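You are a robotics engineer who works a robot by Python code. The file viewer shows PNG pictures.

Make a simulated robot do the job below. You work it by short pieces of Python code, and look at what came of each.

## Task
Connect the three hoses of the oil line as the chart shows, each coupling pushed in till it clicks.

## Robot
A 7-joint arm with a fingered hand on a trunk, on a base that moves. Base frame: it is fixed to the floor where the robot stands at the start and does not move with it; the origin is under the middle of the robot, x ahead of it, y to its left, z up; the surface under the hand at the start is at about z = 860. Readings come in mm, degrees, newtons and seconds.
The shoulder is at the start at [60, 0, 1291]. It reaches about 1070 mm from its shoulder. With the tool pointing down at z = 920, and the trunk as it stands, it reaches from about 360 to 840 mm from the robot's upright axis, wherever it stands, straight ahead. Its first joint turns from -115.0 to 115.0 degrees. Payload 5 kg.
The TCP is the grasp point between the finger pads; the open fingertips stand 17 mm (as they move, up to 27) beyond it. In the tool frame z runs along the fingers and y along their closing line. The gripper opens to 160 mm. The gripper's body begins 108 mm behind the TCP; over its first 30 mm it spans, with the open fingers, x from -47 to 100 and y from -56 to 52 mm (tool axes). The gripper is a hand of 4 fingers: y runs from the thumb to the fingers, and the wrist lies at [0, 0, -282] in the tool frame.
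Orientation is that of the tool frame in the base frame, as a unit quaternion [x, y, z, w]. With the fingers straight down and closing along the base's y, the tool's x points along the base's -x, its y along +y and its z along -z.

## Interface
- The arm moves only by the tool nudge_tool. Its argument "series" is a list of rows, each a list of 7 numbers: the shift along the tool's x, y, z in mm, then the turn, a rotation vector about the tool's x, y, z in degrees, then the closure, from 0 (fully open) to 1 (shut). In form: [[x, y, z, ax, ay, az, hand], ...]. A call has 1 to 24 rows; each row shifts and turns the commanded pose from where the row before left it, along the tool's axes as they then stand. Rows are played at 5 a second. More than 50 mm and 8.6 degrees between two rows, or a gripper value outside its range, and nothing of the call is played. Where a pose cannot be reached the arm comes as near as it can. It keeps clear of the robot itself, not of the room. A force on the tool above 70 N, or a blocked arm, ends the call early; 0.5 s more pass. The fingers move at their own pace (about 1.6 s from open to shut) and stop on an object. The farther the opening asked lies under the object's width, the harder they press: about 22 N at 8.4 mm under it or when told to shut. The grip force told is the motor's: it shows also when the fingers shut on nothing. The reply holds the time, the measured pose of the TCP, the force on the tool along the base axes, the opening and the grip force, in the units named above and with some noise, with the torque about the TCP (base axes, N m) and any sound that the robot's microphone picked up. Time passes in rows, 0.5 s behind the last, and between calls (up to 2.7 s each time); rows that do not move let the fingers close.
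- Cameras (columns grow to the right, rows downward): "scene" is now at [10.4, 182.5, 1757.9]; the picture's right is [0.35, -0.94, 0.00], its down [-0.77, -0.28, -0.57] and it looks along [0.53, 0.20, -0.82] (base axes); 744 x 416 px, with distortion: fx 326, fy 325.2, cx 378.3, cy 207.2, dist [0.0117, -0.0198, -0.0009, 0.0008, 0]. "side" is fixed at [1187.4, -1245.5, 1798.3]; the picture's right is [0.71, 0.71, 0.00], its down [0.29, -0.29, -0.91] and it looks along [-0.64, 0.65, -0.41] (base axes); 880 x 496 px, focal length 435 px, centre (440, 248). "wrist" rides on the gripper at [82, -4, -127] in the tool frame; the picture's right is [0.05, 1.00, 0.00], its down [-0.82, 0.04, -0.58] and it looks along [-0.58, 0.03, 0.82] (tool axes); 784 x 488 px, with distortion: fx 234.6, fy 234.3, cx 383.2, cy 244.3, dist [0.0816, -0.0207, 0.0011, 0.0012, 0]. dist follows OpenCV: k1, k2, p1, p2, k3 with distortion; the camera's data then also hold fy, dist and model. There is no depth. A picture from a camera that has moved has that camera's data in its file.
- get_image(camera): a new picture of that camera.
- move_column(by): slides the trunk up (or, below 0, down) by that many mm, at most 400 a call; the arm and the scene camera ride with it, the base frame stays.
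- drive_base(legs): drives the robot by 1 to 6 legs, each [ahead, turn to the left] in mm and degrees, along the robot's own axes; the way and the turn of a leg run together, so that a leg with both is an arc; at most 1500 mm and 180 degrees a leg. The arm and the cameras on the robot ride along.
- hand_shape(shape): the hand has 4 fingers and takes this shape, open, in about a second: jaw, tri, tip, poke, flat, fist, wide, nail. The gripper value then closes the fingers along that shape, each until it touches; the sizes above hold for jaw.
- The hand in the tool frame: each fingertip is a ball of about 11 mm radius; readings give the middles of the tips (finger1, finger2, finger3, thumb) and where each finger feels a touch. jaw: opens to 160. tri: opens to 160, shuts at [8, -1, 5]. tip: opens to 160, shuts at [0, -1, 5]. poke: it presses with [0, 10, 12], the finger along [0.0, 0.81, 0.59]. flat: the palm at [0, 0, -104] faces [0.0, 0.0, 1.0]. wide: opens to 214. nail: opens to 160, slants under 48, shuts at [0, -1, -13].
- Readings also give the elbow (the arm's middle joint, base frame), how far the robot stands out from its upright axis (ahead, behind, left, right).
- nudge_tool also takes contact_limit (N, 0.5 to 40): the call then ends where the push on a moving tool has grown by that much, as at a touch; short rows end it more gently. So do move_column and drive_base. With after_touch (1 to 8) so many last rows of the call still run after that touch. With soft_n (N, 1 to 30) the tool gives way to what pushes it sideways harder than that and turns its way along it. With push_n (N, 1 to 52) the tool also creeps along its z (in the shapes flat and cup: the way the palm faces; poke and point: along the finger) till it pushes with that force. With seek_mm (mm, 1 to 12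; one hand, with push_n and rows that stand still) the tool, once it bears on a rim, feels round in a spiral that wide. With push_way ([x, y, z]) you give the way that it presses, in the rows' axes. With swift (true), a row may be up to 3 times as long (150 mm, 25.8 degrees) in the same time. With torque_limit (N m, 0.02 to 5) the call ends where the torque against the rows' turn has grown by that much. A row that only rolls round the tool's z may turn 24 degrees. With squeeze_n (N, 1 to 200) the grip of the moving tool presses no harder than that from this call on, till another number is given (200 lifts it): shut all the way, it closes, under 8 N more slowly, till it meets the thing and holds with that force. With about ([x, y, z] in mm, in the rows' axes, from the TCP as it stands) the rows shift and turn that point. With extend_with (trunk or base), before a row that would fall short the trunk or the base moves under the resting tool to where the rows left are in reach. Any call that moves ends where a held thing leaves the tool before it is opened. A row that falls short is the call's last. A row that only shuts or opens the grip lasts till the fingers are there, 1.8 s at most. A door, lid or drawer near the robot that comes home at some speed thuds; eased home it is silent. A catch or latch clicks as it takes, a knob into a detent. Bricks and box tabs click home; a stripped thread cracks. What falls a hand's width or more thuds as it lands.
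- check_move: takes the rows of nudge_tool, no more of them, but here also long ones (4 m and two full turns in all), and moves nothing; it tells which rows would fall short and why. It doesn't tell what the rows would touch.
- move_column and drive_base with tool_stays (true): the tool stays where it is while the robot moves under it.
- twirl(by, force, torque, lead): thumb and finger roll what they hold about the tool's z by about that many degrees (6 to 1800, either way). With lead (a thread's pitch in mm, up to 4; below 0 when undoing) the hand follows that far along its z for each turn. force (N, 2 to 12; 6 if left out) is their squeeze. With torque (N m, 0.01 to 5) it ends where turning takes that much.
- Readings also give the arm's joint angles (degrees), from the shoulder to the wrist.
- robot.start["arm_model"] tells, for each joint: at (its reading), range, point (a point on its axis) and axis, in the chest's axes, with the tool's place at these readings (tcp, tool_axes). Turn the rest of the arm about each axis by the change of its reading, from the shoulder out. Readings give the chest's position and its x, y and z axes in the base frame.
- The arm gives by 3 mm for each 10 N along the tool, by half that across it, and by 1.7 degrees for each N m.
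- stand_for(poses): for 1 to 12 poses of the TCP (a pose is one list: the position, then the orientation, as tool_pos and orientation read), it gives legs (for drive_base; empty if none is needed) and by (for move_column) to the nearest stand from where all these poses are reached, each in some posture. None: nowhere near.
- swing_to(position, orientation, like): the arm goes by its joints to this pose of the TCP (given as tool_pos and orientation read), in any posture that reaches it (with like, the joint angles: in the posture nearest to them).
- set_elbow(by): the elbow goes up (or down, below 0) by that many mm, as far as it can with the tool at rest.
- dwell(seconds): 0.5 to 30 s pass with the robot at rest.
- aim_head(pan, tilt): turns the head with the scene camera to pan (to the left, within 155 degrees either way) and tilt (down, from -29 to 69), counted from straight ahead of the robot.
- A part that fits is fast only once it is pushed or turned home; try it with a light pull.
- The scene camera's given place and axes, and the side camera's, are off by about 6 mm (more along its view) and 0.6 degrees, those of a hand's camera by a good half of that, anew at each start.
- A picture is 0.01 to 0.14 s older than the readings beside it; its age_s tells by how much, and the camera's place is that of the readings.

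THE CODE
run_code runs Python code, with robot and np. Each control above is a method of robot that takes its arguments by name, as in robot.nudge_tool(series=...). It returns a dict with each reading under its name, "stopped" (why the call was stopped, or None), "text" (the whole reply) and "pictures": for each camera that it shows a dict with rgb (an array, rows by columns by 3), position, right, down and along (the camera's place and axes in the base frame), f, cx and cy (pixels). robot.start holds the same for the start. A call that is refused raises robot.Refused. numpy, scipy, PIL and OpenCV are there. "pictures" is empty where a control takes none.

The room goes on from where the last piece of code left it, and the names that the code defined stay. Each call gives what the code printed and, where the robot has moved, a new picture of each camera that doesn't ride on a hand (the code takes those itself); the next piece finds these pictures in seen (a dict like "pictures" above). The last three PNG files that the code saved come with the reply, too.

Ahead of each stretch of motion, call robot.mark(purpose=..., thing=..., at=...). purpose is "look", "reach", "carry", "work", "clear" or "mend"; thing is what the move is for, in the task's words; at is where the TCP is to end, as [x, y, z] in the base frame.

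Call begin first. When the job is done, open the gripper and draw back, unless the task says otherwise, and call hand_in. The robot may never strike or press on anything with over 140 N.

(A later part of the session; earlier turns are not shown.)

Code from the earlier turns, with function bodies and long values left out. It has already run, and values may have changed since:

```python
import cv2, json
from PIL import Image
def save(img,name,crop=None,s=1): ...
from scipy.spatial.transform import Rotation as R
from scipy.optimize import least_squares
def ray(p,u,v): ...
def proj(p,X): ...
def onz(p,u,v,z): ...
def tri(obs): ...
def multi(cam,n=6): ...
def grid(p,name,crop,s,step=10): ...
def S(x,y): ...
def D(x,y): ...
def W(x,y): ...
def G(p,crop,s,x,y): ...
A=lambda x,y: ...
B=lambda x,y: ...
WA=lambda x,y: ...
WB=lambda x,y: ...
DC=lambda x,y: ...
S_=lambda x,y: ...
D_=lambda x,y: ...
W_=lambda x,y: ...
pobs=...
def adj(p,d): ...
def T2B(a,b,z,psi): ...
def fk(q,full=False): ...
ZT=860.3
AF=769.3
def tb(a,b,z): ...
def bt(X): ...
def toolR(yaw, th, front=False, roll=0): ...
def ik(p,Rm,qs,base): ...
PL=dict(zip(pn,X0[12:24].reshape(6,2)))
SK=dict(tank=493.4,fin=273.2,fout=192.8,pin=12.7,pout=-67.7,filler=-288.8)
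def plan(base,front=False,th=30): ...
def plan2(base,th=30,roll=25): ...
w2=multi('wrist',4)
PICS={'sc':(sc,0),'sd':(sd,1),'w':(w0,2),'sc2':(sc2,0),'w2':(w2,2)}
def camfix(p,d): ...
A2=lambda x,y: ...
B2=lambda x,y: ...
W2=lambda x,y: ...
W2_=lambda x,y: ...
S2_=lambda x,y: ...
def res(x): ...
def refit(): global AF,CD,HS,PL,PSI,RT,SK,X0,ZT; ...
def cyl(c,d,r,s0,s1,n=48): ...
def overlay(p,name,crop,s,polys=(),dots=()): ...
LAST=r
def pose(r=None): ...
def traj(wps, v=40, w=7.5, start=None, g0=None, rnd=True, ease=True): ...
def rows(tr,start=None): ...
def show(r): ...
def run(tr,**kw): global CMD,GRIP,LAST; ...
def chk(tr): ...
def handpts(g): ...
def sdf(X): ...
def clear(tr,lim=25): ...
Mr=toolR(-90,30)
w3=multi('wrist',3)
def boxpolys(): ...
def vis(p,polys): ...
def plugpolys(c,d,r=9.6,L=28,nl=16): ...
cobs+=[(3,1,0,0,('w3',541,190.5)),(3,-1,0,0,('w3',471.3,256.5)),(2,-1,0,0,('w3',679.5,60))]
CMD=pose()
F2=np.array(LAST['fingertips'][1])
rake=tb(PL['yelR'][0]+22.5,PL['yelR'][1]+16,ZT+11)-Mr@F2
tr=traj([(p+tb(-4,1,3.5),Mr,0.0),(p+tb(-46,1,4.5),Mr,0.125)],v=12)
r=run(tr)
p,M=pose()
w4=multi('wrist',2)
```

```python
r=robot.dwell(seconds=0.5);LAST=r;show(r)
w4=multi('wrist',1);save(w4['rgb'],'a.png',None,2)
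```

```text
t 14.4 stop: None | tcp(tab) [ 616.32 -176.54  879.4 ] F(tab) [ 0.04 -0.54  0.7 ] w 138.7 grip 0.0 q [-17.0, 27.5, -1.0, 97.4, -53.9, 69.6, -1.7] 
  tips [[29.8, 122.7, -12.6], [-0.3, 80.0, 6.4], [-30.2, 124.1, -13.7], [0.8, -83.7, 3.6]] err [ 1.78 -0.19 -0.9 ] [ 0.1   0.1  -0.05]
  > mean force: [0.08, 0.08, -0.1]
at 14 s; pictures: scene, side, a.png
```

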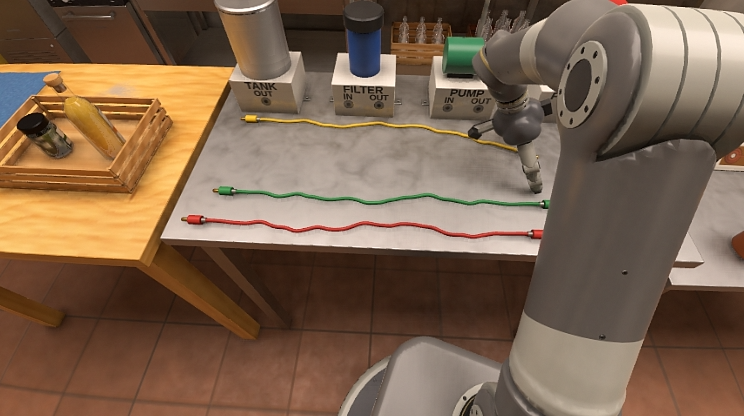

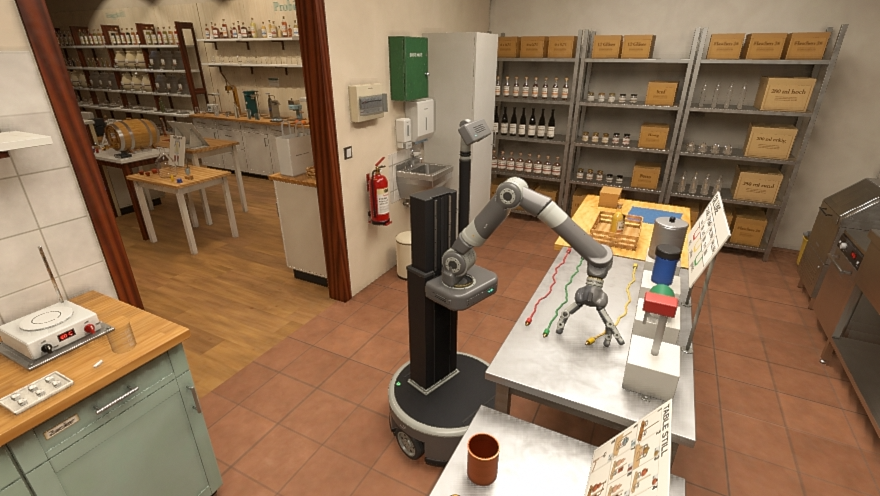

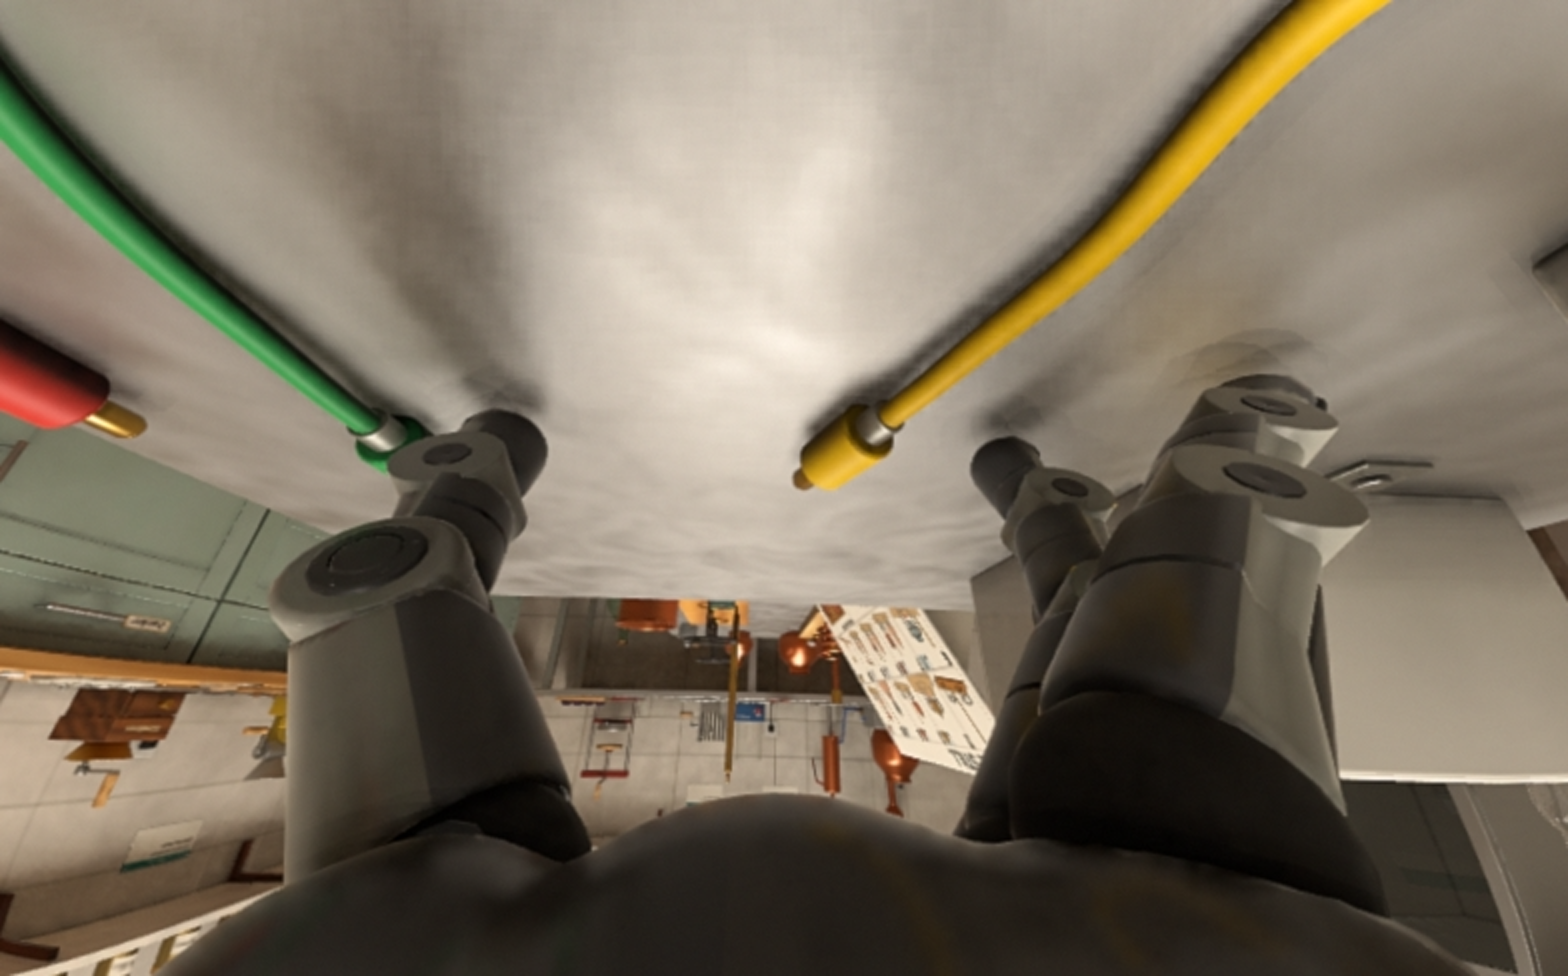

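```python
PR,PLEN,NL=9.6,28.,16.
def chroma(a,col):
    a=a.astype(float);r_,g_,b_=a[...,0],a[...,1],a[...,2];s=a.sum(2)+25
    if col=='y': return ((r_+g_)/2-b_)/s-.19
    if col=='g': return (g_-r_)/s-.07
    return (r_-(g_+b_)/2)/s-.26
def contour(C,col,c,rad=24,s=4):
    uv=proj(C,c);dist=np.linalg.norm(c-C['position']);h=int(rad/dist*C['f']*1.6)+4
    x0,y0=max(int(uv[0])-h,0),max(int(uv[1])-h,0);a=C['rgb'][y0:int(uv[1])+h,x0:int(uv[0])+h]
    m=chroma(cv2.resize(a,None,fx=s,fy=s,interpolation=cv2.INTER_CUBIC),col)>0
    cs,_=cv2.findContours(m.astype(np.uint8),cv2.RETR_LIST,cv2.CHAIN_APPROX_NONE)
    P=np.vstack([k[:,0] for k in cs if len(k)>30])[::2];return (P+.5)/s-.5+[x0,y0]
def hull(C,c,d,r,s0,s1): return cv2.convexHull(proj(C,np.vstack(cyl(c,d,r,s0,s1,72))).astype(np.float32))
def sd_(H,P):
    V=H[:,0].astype(float);E=np.roll(V,-1,0)-V;D_=P[:,None]-V[None];t=np.clip((D_*E).sum(2)/((E*E).sum(1)+1e-12),0,1)
    d=np.linalg.norm(D_-t[...,None]*E,axis=2).min(1);cr=E[:,0]*D_[...,1]-E[:,1]*D_[...,0]
    ins=(cr>=0).all(1)|(cr<=0).all(1);return np.where(ins,-d,d)
def fitplug(Cs,col,f,x0,pri=None,rounds=(4,2,1.2,1.),dims=None):
    x=np.array(x0,float);Ps=[contour(C,col,f(x)[0]) for C in Cs]
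    for th in rounds:
        c,d=f(x)[:2];sel=[]
        r_,L=f(x)[2:] if len(f(x))>2 else (PR,PLEN)
        for C,P in zip(Cs,Ps):
            k=(abs(sd_(hull(C,c,d,r_,-L/2,L/2),P))<th*1.5)&(sd_(hull(C,c,d,5.3,-L/2-25,-L/2),P)>1.)
            sel.append(P[k])
        def g(x):
            o=f(x);c,d=o[:2];r_,L=o[2:] if len(o)>2 else (PR,PLEN)
            e=[sd_(hull(C,c,d,r_,-L/2,L/2),P) for C,P in zip(Cs,sel)]
            return np.concatenate(e+([pri(x)] if pri else []))
        s=least_squares(lambda y:g(x+(y-100)),np.full(len(x),100.),loss='soft_l1',f_scale=th/3,diff_step=3e-4);x=x+s.x-100
    print('fit',x,'n',[len(k) for k in sel],'rms',np.sqrt(np.mean(s.fun**2)).round(2))
    return x,sel
def dirv(yaw,pit=0): return tb(np.cos(np.radians(yaw))*np.cos(np.radians(pit)),np.sin(np.radians(yaw))*np.cos(np.radians(pit)),np.sin(np.radians(pit)))
def ontab(x): return tb(x[0],x[1],ZT+PR),dirv(x[2])
def showplug(C,c,d,name='a.png',sel=None,h=None,extra=(),dots=()):
    uv=proj(C,c);h=h or int(50/np.linalg.norm(c-C['position'])*C['f'])+6;H,W_=C['rgb'].shape[:2]
    crop=(max(int(uv[0])-h,0),max(int(uv[1])-h,0),min(int(uv[0])+h,W_),min(int(uv[1])+h,H));s=max(2,int(500/h))
    overlay(C,name,crop,s,plugpolys(c,d,PR,PLEN,NL)+list(extra),[c+d*(PLEN/2+NL)]+list(dots))
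    if sel is not None:
        a=np.array(Image.open(name))
        for P in sel[::2]: cv2.circle(a,tuple(int(v) for v in (P-crop[:2]+.5)*s),1,(0,0,255),-1)
        Image.fromarray(a).save(name)
def wrist(n=3): return camfix(multi('wrist',n),CD[2])
def scene(n=4): return camfix(multi('scene',n),CD[0])
def side(n=4): return camfix(multi('side',n),CD[1])
# sizes from the red coupling, seen close
C2=camfix(w2,CD[2]);C3=camfix(w3,CD[2])
x,sel=fitplug([C2,C3],'r',lambda x:(tb(x[0],x[1],ZT+x[3]),dirv(x[2]),x[3],x[4]),[*PL['redR'],-90,9.6,28])
x,sel=fitplug([C2,C3],'g',lambda x:(tb(x[0],x[1],ZT+x[3]),dirv(x[2]),x[3],x[4]),[*PL['greenR'],-90,9.6,28])
showplug(C3,*ontab(x),'b.png',sel[1])
C=wrist();g=bt(onz(C,422,225,ZT+PR));print(g)
x,sel=fitplug([C],'y',ontab,[g[0],g[1],-105]);showplug(C,*ontab(x),'a.png',sel[0]);YR=x
```

```text
fit [ 411.22 -159.94  -89.64    9.6    25.48] n [183, 189] rms 0.75
fit [ 488.65 -201.21  -90.46    9.63   25.01] n [132, 188] rms 0.59
[ 641.57 -179.2   869.6 ]
fit [ 640.85 -179.59 -111.43] n [165] rms 0.61
at 14 s; pictures: b.png, a.png
```

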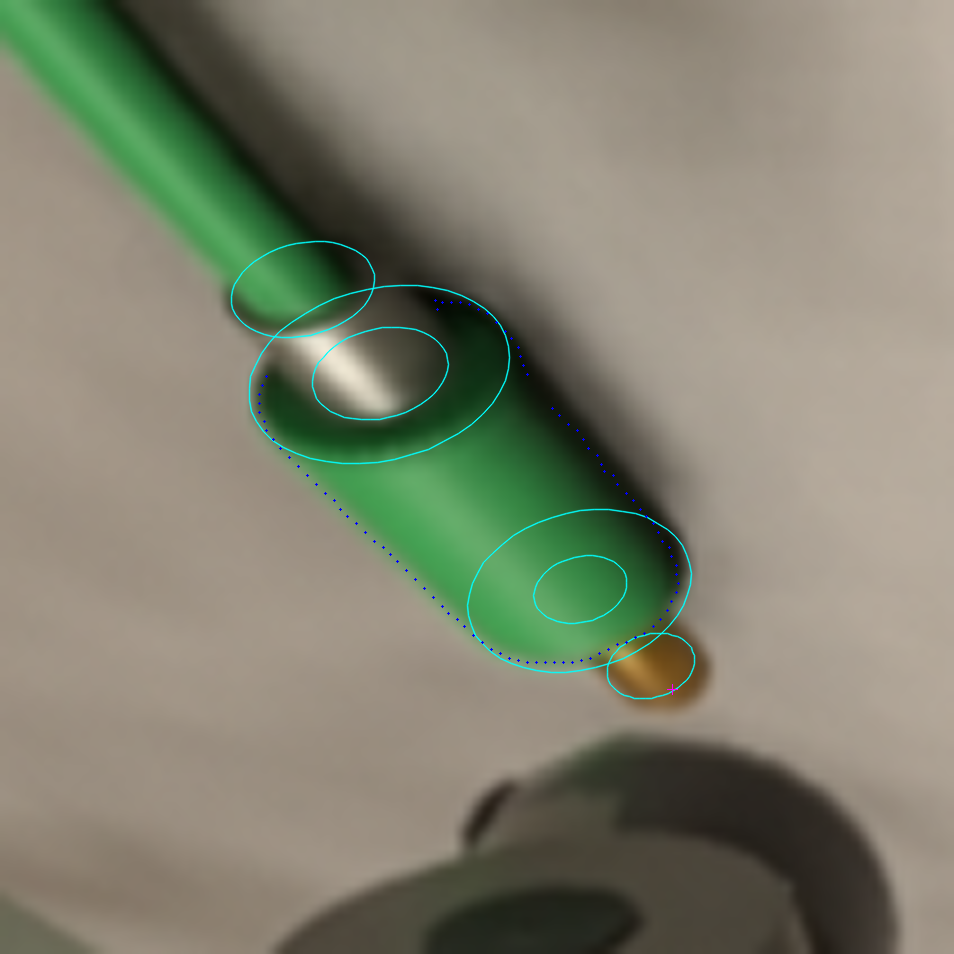

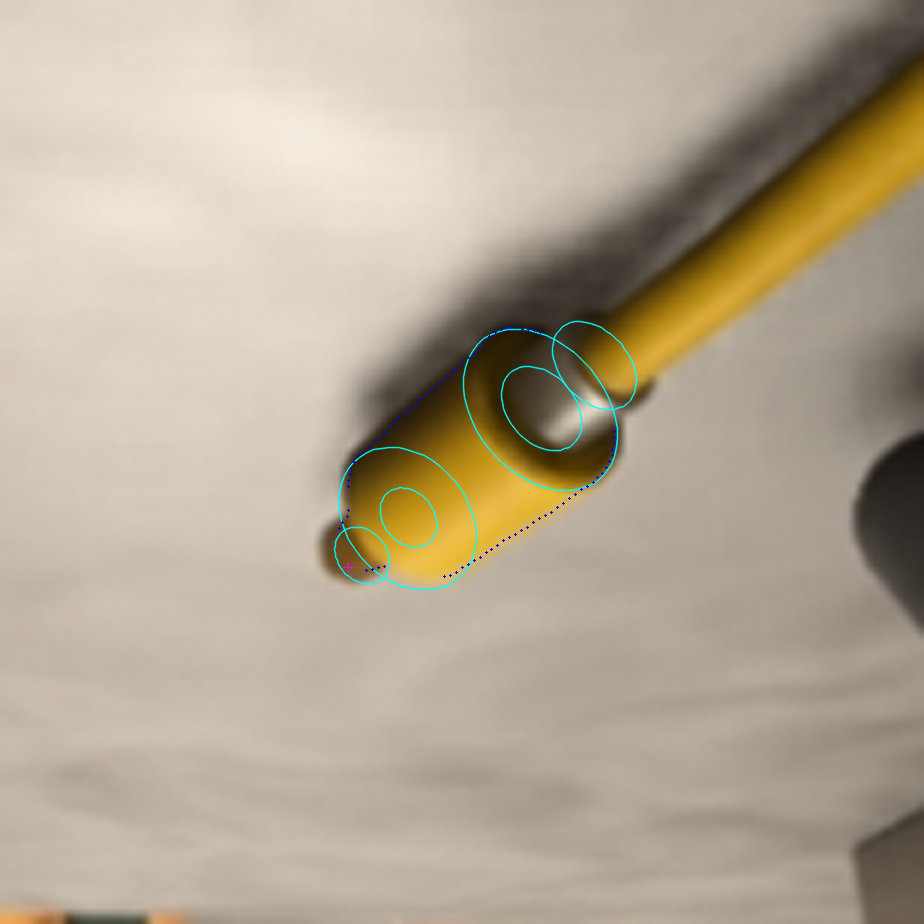

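```python
PR,PLEN,NL=9.7,25.4,19.
def chroma(a,col):
    a=a.astype(float);r_,g_,b_=a[...,0],a[...,1],a[...,2];s=a.sum(2)+25
    if col=='y': return ((r_+g_)/2-b_)/s-.16
    if col=='g': return (g_-r_)/s-.07
    return (r_-(g_+b_)/2)/s-.24
def plugpolys(c,d,r=9.7,L=25.4,nl=0):
    return list(cyl(c,d,r,-L/2,L/2))+[cyl(c,d,4,28,28)[0]]+list(cyl(c,d,5.5,-23.5,-14))
x,sel=fitplug([C],'y',ontab,[641,-180,-114]);showplug(C,*ontab(x),'a.png',sel[0]);YR=x
PIN=np.array([0,-1.2,5.0])   # middle between the two tips, tool frame
def grasp(x,th=27,roll=3,back=3,h=12):
    M=toolR(x[2],th,roll=roll);return tb(x[0],x[1],ZT+h)-dirv(x[2])*back-M@PIN,M
for yw in(x[2],x[2]+4):
    gp,gM=grasp([x[0],x[1],yw]);clear([(gp,gM,.75)])
```

```text
fit [ 641.2  -178.19 -112.5 ] n [185] rms 0.38
{'table': (0.3, 0, [0.0, -31.0, 4.0]), 'fillerbox': (5.6, 0, [-30.0, 125.0, -15.0])}
{'table': (0.3, 0, [0.0, -31.0, 4.0]), 'fillerbox': (1.6, 0, [-30.0, 125.0, -15.0])}
at 14 s; pictures: a.png
```

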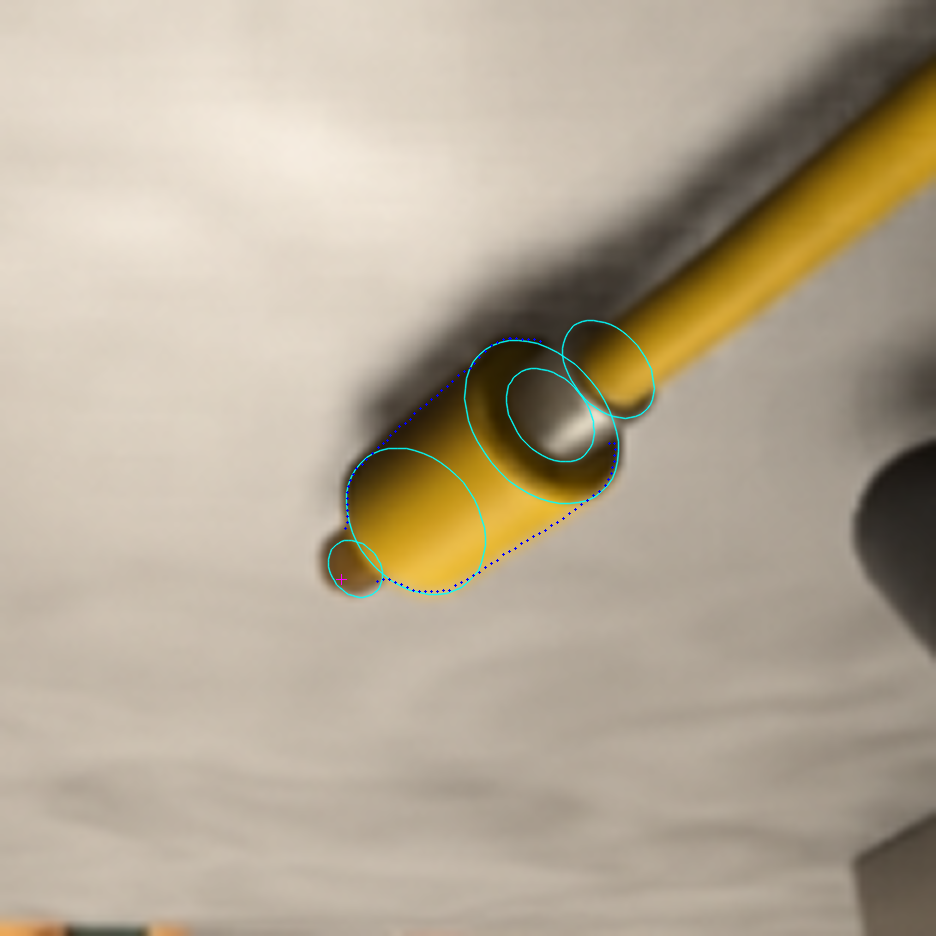

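```python
YR[2]=-113.5
gp,gM=grasp(YR)
robot.mark(purpose='reach',thing='right coupling of the yellow hose',at=gp.round(0).tolist())
CMD=pose()
tr=traj([(CMD[0]*.6+gp*.4+[0,0,7],toolR(-103,28.5,roll=1),.36),(gp+[0,0,3],gM,.76)],v=5.5,w=4.5)
print(len(tr));clear(tr,10)
r=run(tr)
C=wrist();x,sel=fitplug([C],'y',ontab,YR);p,M=pose()
tips=[p+M@np.array(t) for t in r['fingertips']];print([bt(t) for t in tips])
showplug(C,*ontab(x),'a.png',sel[0],h=130,dots=[tips[1],tips[3]]);print('plug in tool',M.T@(ontab(x)[0]-p),M.T@ontab(x)[1])
```

```text
8
{'table': (3.4, 7, [0.0, -30.0, 4.0]), 'fillerbox': (6.7, 7, [-30.0, 125.0, -15.0])}
t 16.4 stop: None | tcp(tab) [ 640.98 -172.15  882.1 ] F(tab) [-1.62  1.16  6.1 ] w 52.9 grip 0.1 q [-17.5, 36.2, -3.8, 81.6, -49.5, 84.7, 5.9] 
  tips [[30.1, 121.8, -12.5], [-0.1, 31.4, 6.1], [-29.7, 124.5, -15.1], [0.1, -46.9, 4.7]] err [-3.2   1.6   2.59] [0.23 0.44 0.1 ]
  > touch: [-, -, -, [7.7, -53.6, 17.5]]
  > joints allow a turn about the tool's z of: [270.0, -180.0]
fit [ 641.2  -179.35 -113.58] n [190] rms 0.54
[array([ 765.66, -190.7 ,  885.07]), array([ 668.86, -187.31,  878.1 ]), array([ 746.21, -239.16,  914.46]), array([ 597.35, -155.47,  875.79])]
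plug in tool [-0.17  2.51 14.12] [-0.89 -0.    0.45]
at 17 s; pictures: scene, side, a.png
```

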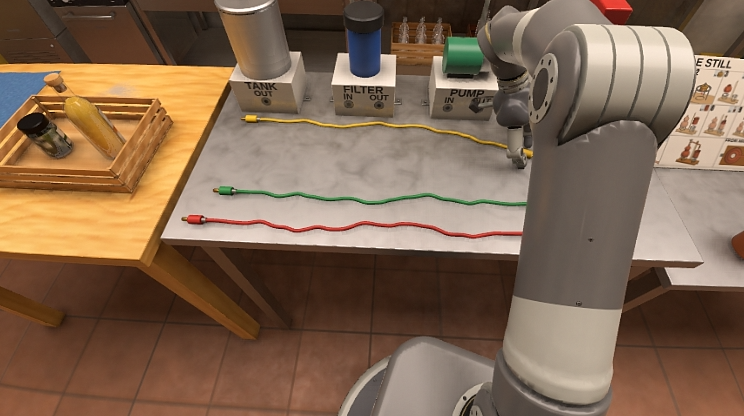

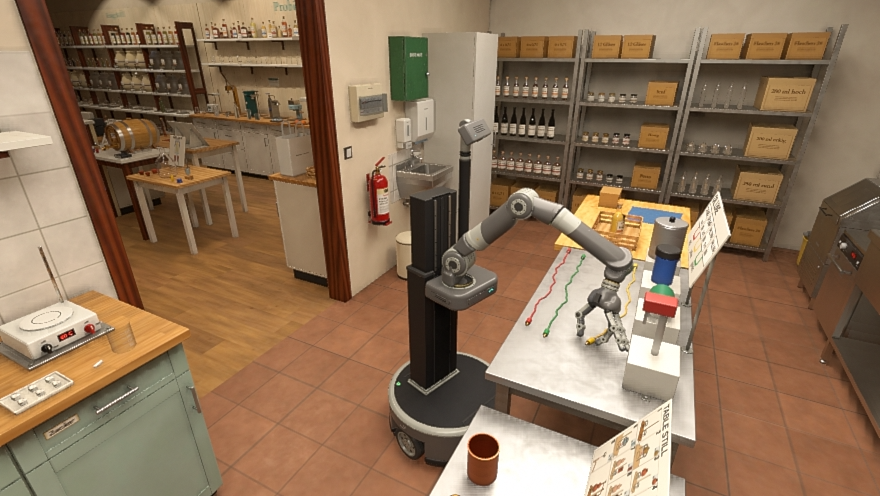

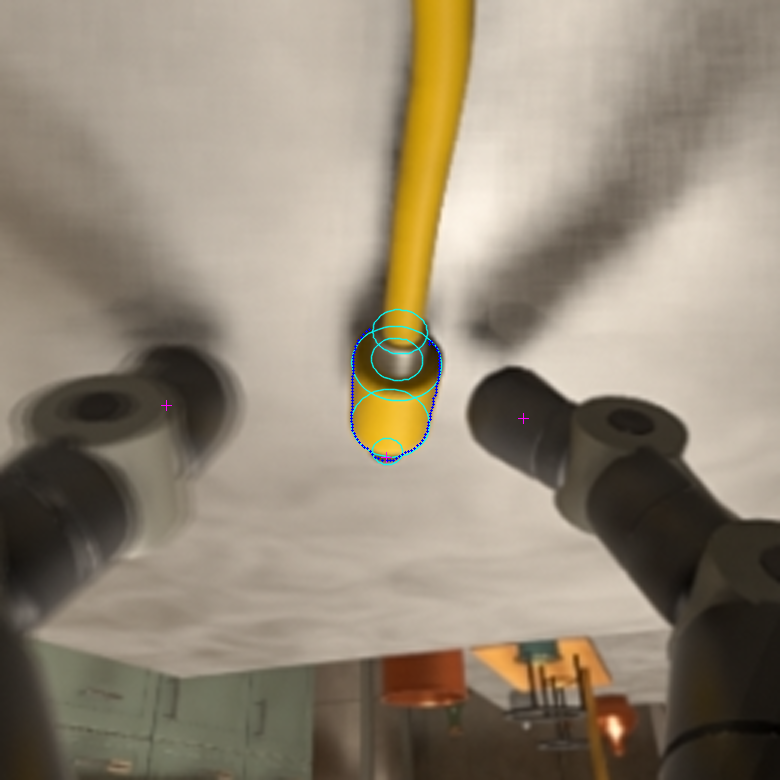

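```python
C=wrist(3);grid(C,'a.png',(250,150,540,340),5,20)
sdn=side(6);grid(sdn,'b.png',(560,290,640,360),14)
scn=scene(6);grid(scn,'c.png',(485,110,545,180),14)
```

```text
at 17 s; pictures: a.png, b.png, c.png
```

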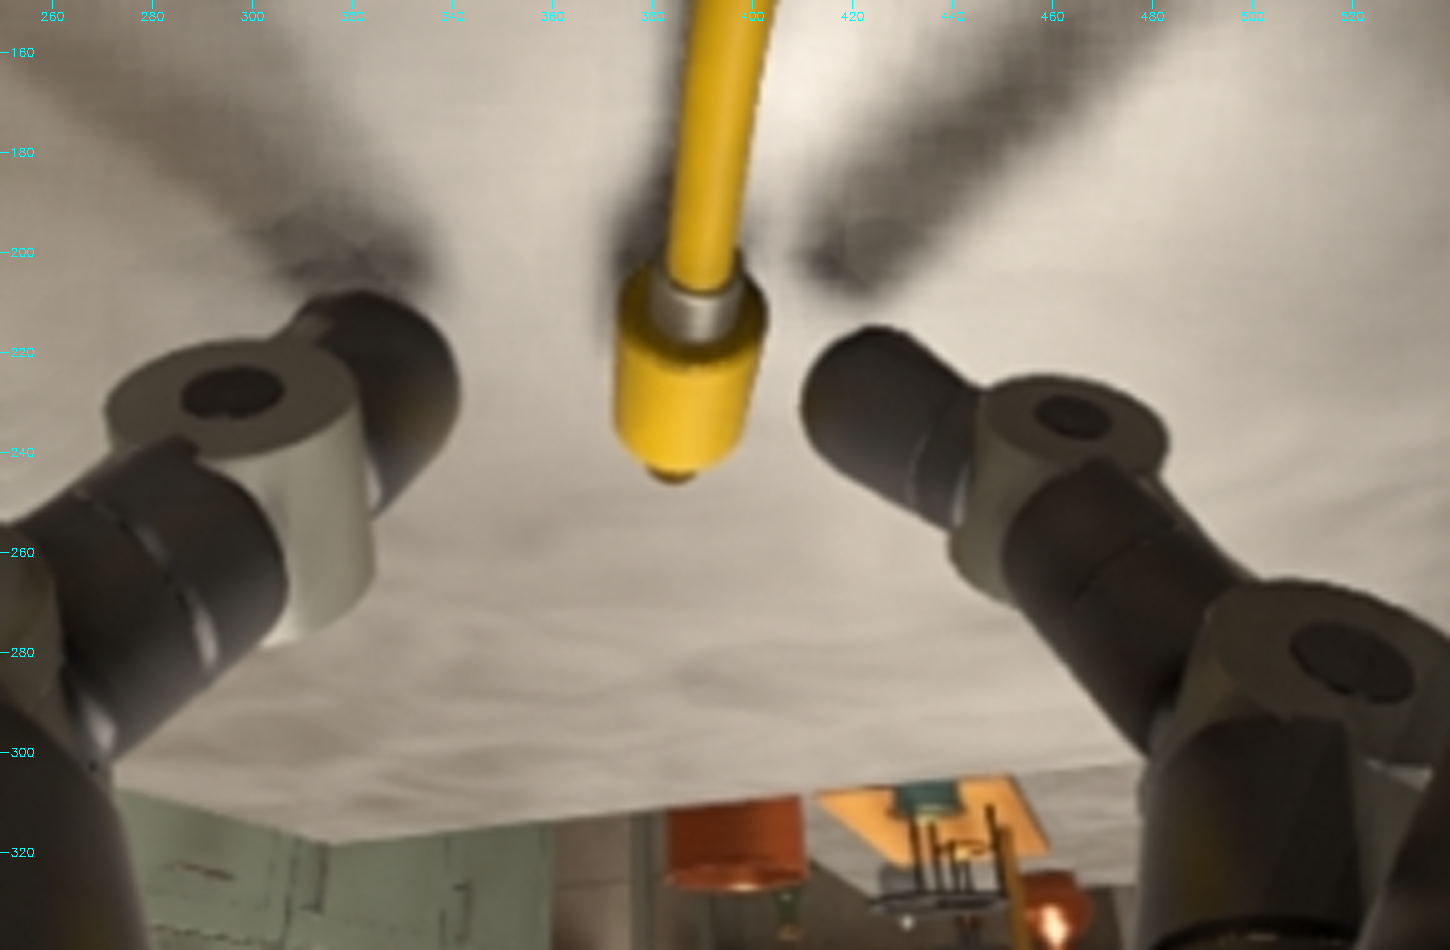

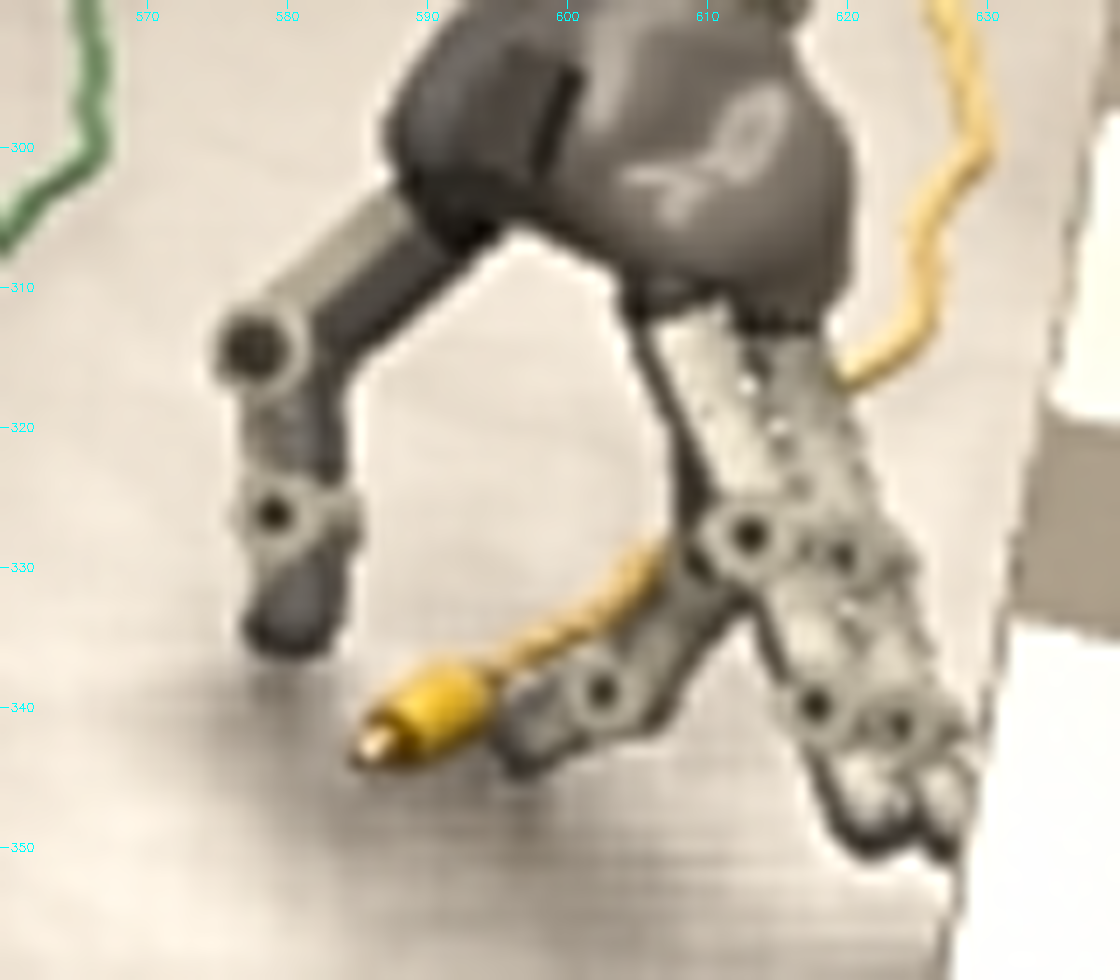

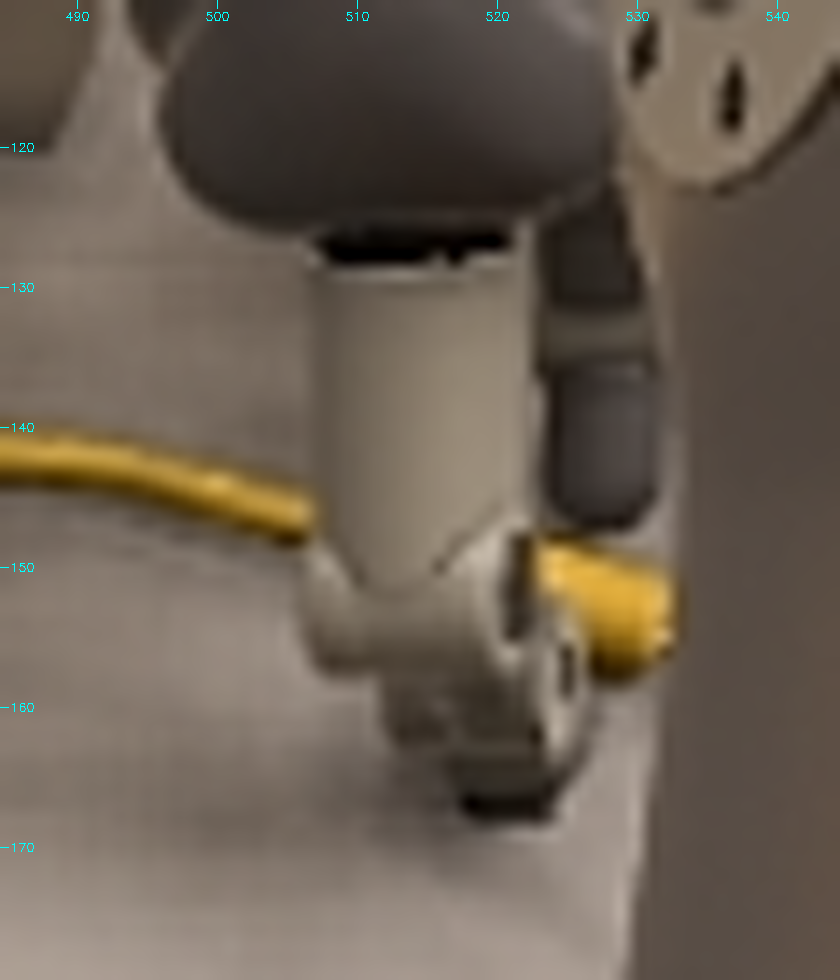

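```python
PIN=np.array([0,0,5.0]);YR=np.array([641.2,-179,-113.5])
gp,gM=grasp(YR,27,0,2.5,15.6)
print(bt(gp),bt(CMD[0]))
r=run([(gp+[0,0,.8],R.from_rotvec(dirv(YR[2])*np.radians(1.2)).as_matrix()@gM,.76),(gp,gM,.79),(gp,gM,.79)])
C=wrist(1);x,sel=fitplug([C],'y',ontab,YR);p,M=pose()
tips=[p+M@np.array(t) for t in r['fingertips']];print([bt(t) for t in tips])
showplug(C,*ontab(x),'a.png',sel[0],h=110,dots=[tips[1],tips[3]]);print('plug in tool',M.T@(ontab(x)[0]-p),M.T@ontab(x)[1])
```

```text
[ 643.1  -174.63  880.05] [ 644.18 -173.75  879.51]
t 17.6 stop: None | tcp(tab) [ 640.08 -173.96  881.5 ] F(tab) [ 0.54 -0.6   0.2 ] w 34.3 grip 0.0 q [-17.1, 37.6, -3.9, 79.4, -49.7, 88.0, 2.4] 
  tips [[30.4, 124.4, -15.4], [-0.2, 27.2, 5.4], [-29.8, 123.9, -13.4], [0.4, -30.8, 4.1]] err [-3.02  0.67  1.45] [-0.03  0.03  0.06]
  > joints allow a turn about the tool's z of: [270.0, -180.0]
fit [ 639.98 -181.25 -109.76] n [20] rms 0.85
[array([ 767.77, -192.18,  881.34]), array([ 663.98, -187.19,  876.77]), array([ 745.63, -242.02,  906.92]), array([ 611.22, -163.09,  877.68])]
plug in tool [-0.63  2.82 13.57] [-0.89  0.06  0.45]
at 18 s; pictures: scene, side, a.png
```

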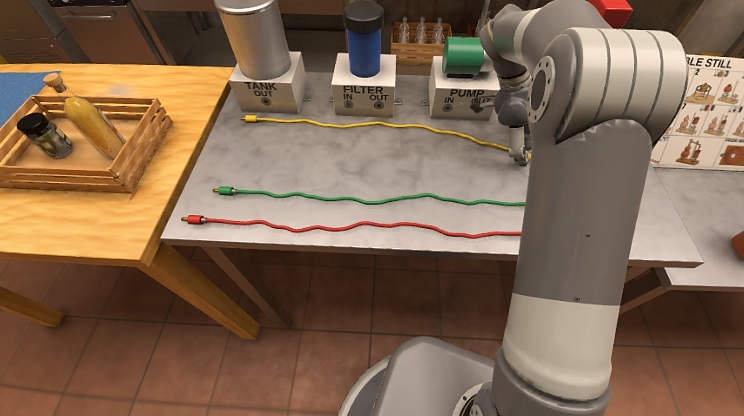

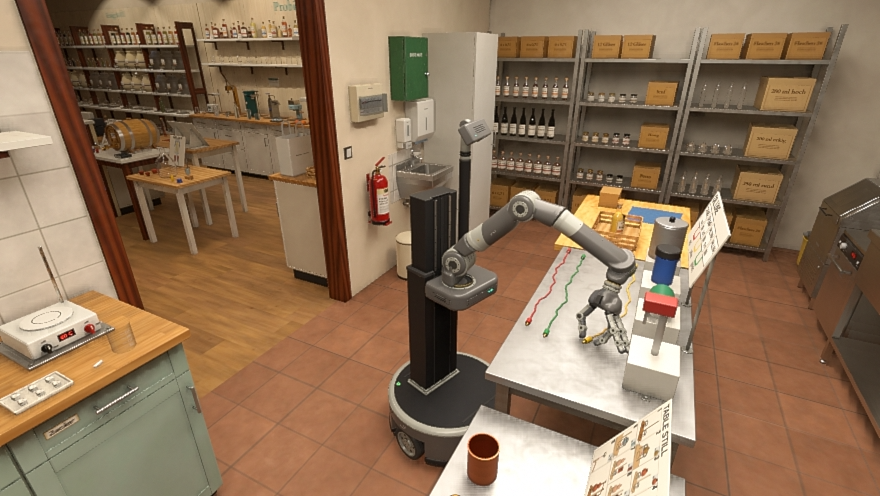

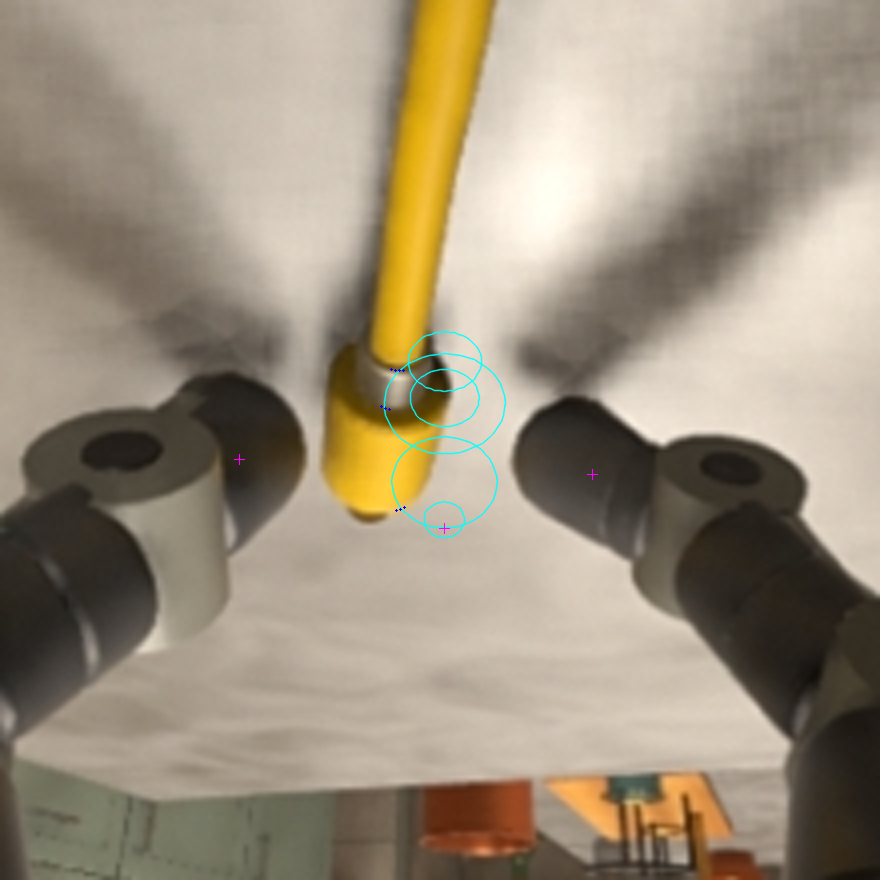

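```python
C=wrist(2);x,sel=fitplug([C],'y',ontab,[633,-176,-115]);YR=x
gp,gM=grasp(YR,25.5,-2.5,2.5,15.1)
CMD=pose();print(bt(gp),bt(CMD[0]))
mid=traj([(gp,gM,.79)],v=4,ease=False)
r=run(mid+[(gp,gM,.79),(gp,gM,1.0),(gp,gM,1.0)])
C=wrist(2);p,M=pose()
tips=[p+M@np.array(t) for t in r['fingertips']];print([bt(t) for t in tips])
grid(C,'a.png',(290,150,480,310),7,20)
```

```text
fit [ 631.28 -174.21 -117.29] n [191] rms 0.59
[ 633.59 -170.17  879.6 ] [ 640.08 -173.96  881.5 ]
t 20.3 stop: None | tcp(tab) [ 635.91 -170.29  880.9 ] F(tab) [ 0.33 -1.26  6.1 ] w 15.9 grip 18.6 q [-16.2, 38.5, -3.9, 77.4, -48.0, 91.7, 1.5] 
  tips [[30.3, 112.1, -4.4], [0.5, 15.6, 5.1], [-30.9, 107.9, -1.3], [0.0, -17.1, 3.0]] err [ 2.32 -0.12  1.3 ] [ 0.17 -0.73  0.22]
  > mean force: [0.58, -0.12, 2.4]
  > touch: [[34.3, 113.1, 2.9], [1.5, 9.2, 7.2], -, [2.2, -7.5, 8.4]]
  > joints allow a turn about the tool's z of: [270.0, -180.0]
[array([ 748.76, -195.05,  868.45]), array([ 648.88, -178.85,  875.58]), array([ 719.88, -243.96,  891.84]), array([ 620.03, -163.61,  878.73])]
at 20 s; pictures: scene, side, a.png
```

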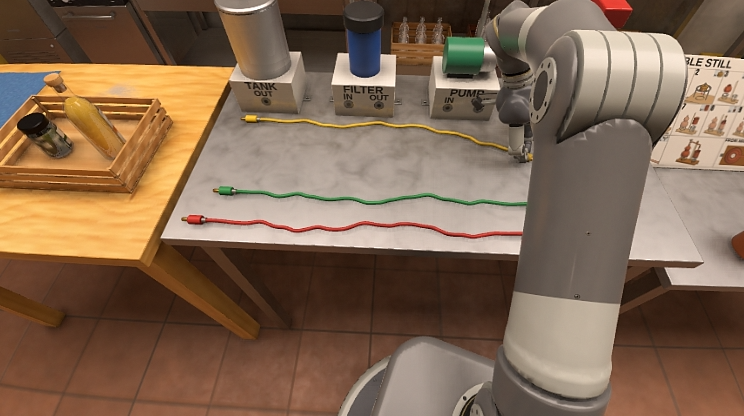

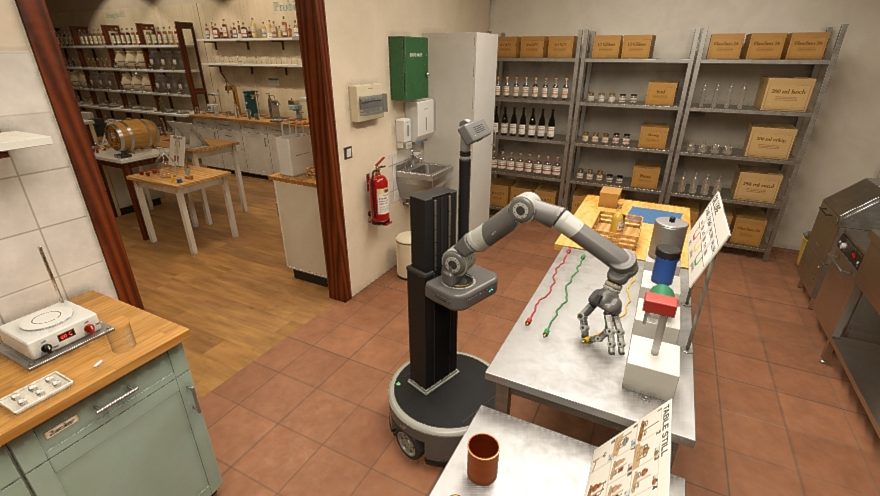

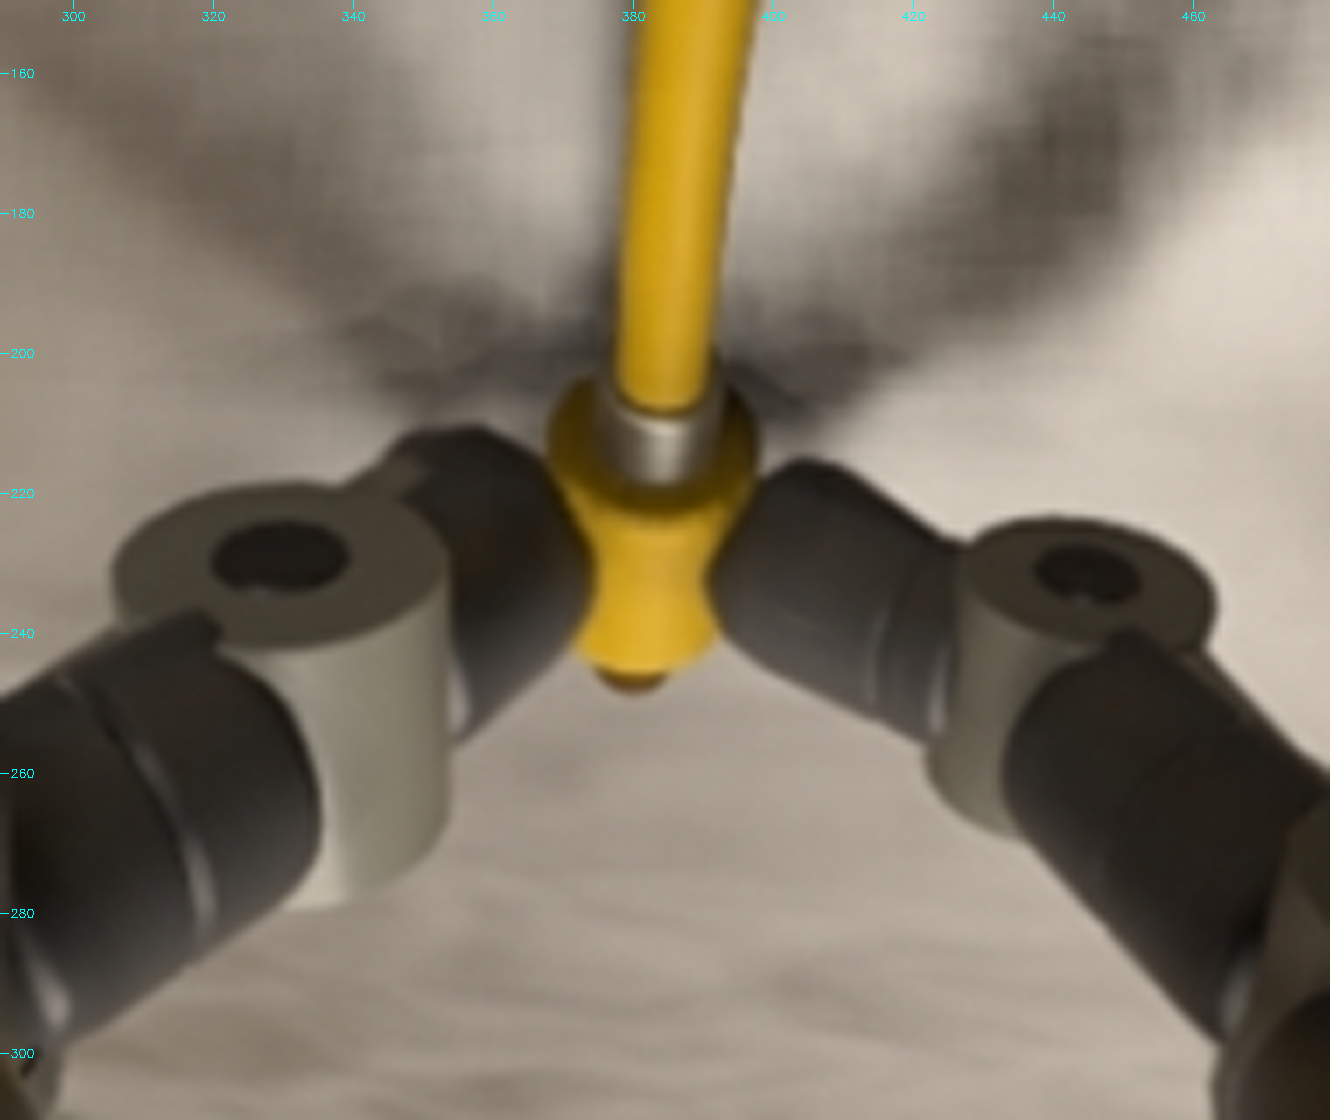

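```python
def intool(C,r=None):
    p,M=pose(r);q=dict(C);q['position']=M.T@(C['position']-p)
    for k in('right','down','along'): q[k]=M.T@C[k]
    return q
def dtool(yaw,pit): # nipple direction in the tool frame: pit is the lean theta, yaw toward +y
    a,b=np.radians([yaw,pit]);return np.array([-np.cos(b)*np.cos(a),np.sin(a),np.sin(b)*np.cos(a)])
Cg=C;x,sel=fitplug([C],'y',ontab,YR);p,M=pose();print('plug in tool',M.T@(ontab(x)[0]-p),M.T@ontab(x)[1])
robot.mark(purpose='carry',thing='right coupling of the yellow hose to PUMP OUT',at=tb(AF-18,SK['pout'],ZT+45).round(0).tolist())
p0,M0=CMD
r=run(traj([(p0+tb(0,0,22),M0)],v=8))
C=wrist(2);grid(C,'a.png',(290,150,480,310),7,20)
```

```text
fit [ 630.64 -172.64 -119.69] n [135] rms 0.62
plug in tool [ 0.76 -3.27 12.15] [-0.9  -0.05  0.43]
t 21.8 stop: None | tcp(tab) [ 634.71 -170.11  900.  ] F(tab) [ 0.89 -0.5  -0.5 ] w 7.9 grip 13.6 q [-16.4, 37.7, -4.3, 75.6, -48.9, 95.1, -1.2] 
  tips [[30.0, 95.7, 4.7], [0.9, 9.5, 2.4], [-29.9, 93.6, 5.5], [0.2, -9.6, 2.2]] err [ 1.12  0.06 -1.6 ] [ 0.18 -0.27  0.03]
  > joints allow a turn about the tool's z of: [270.0, -180.0]
at 22 s; pictures: scene, side, a.png
```

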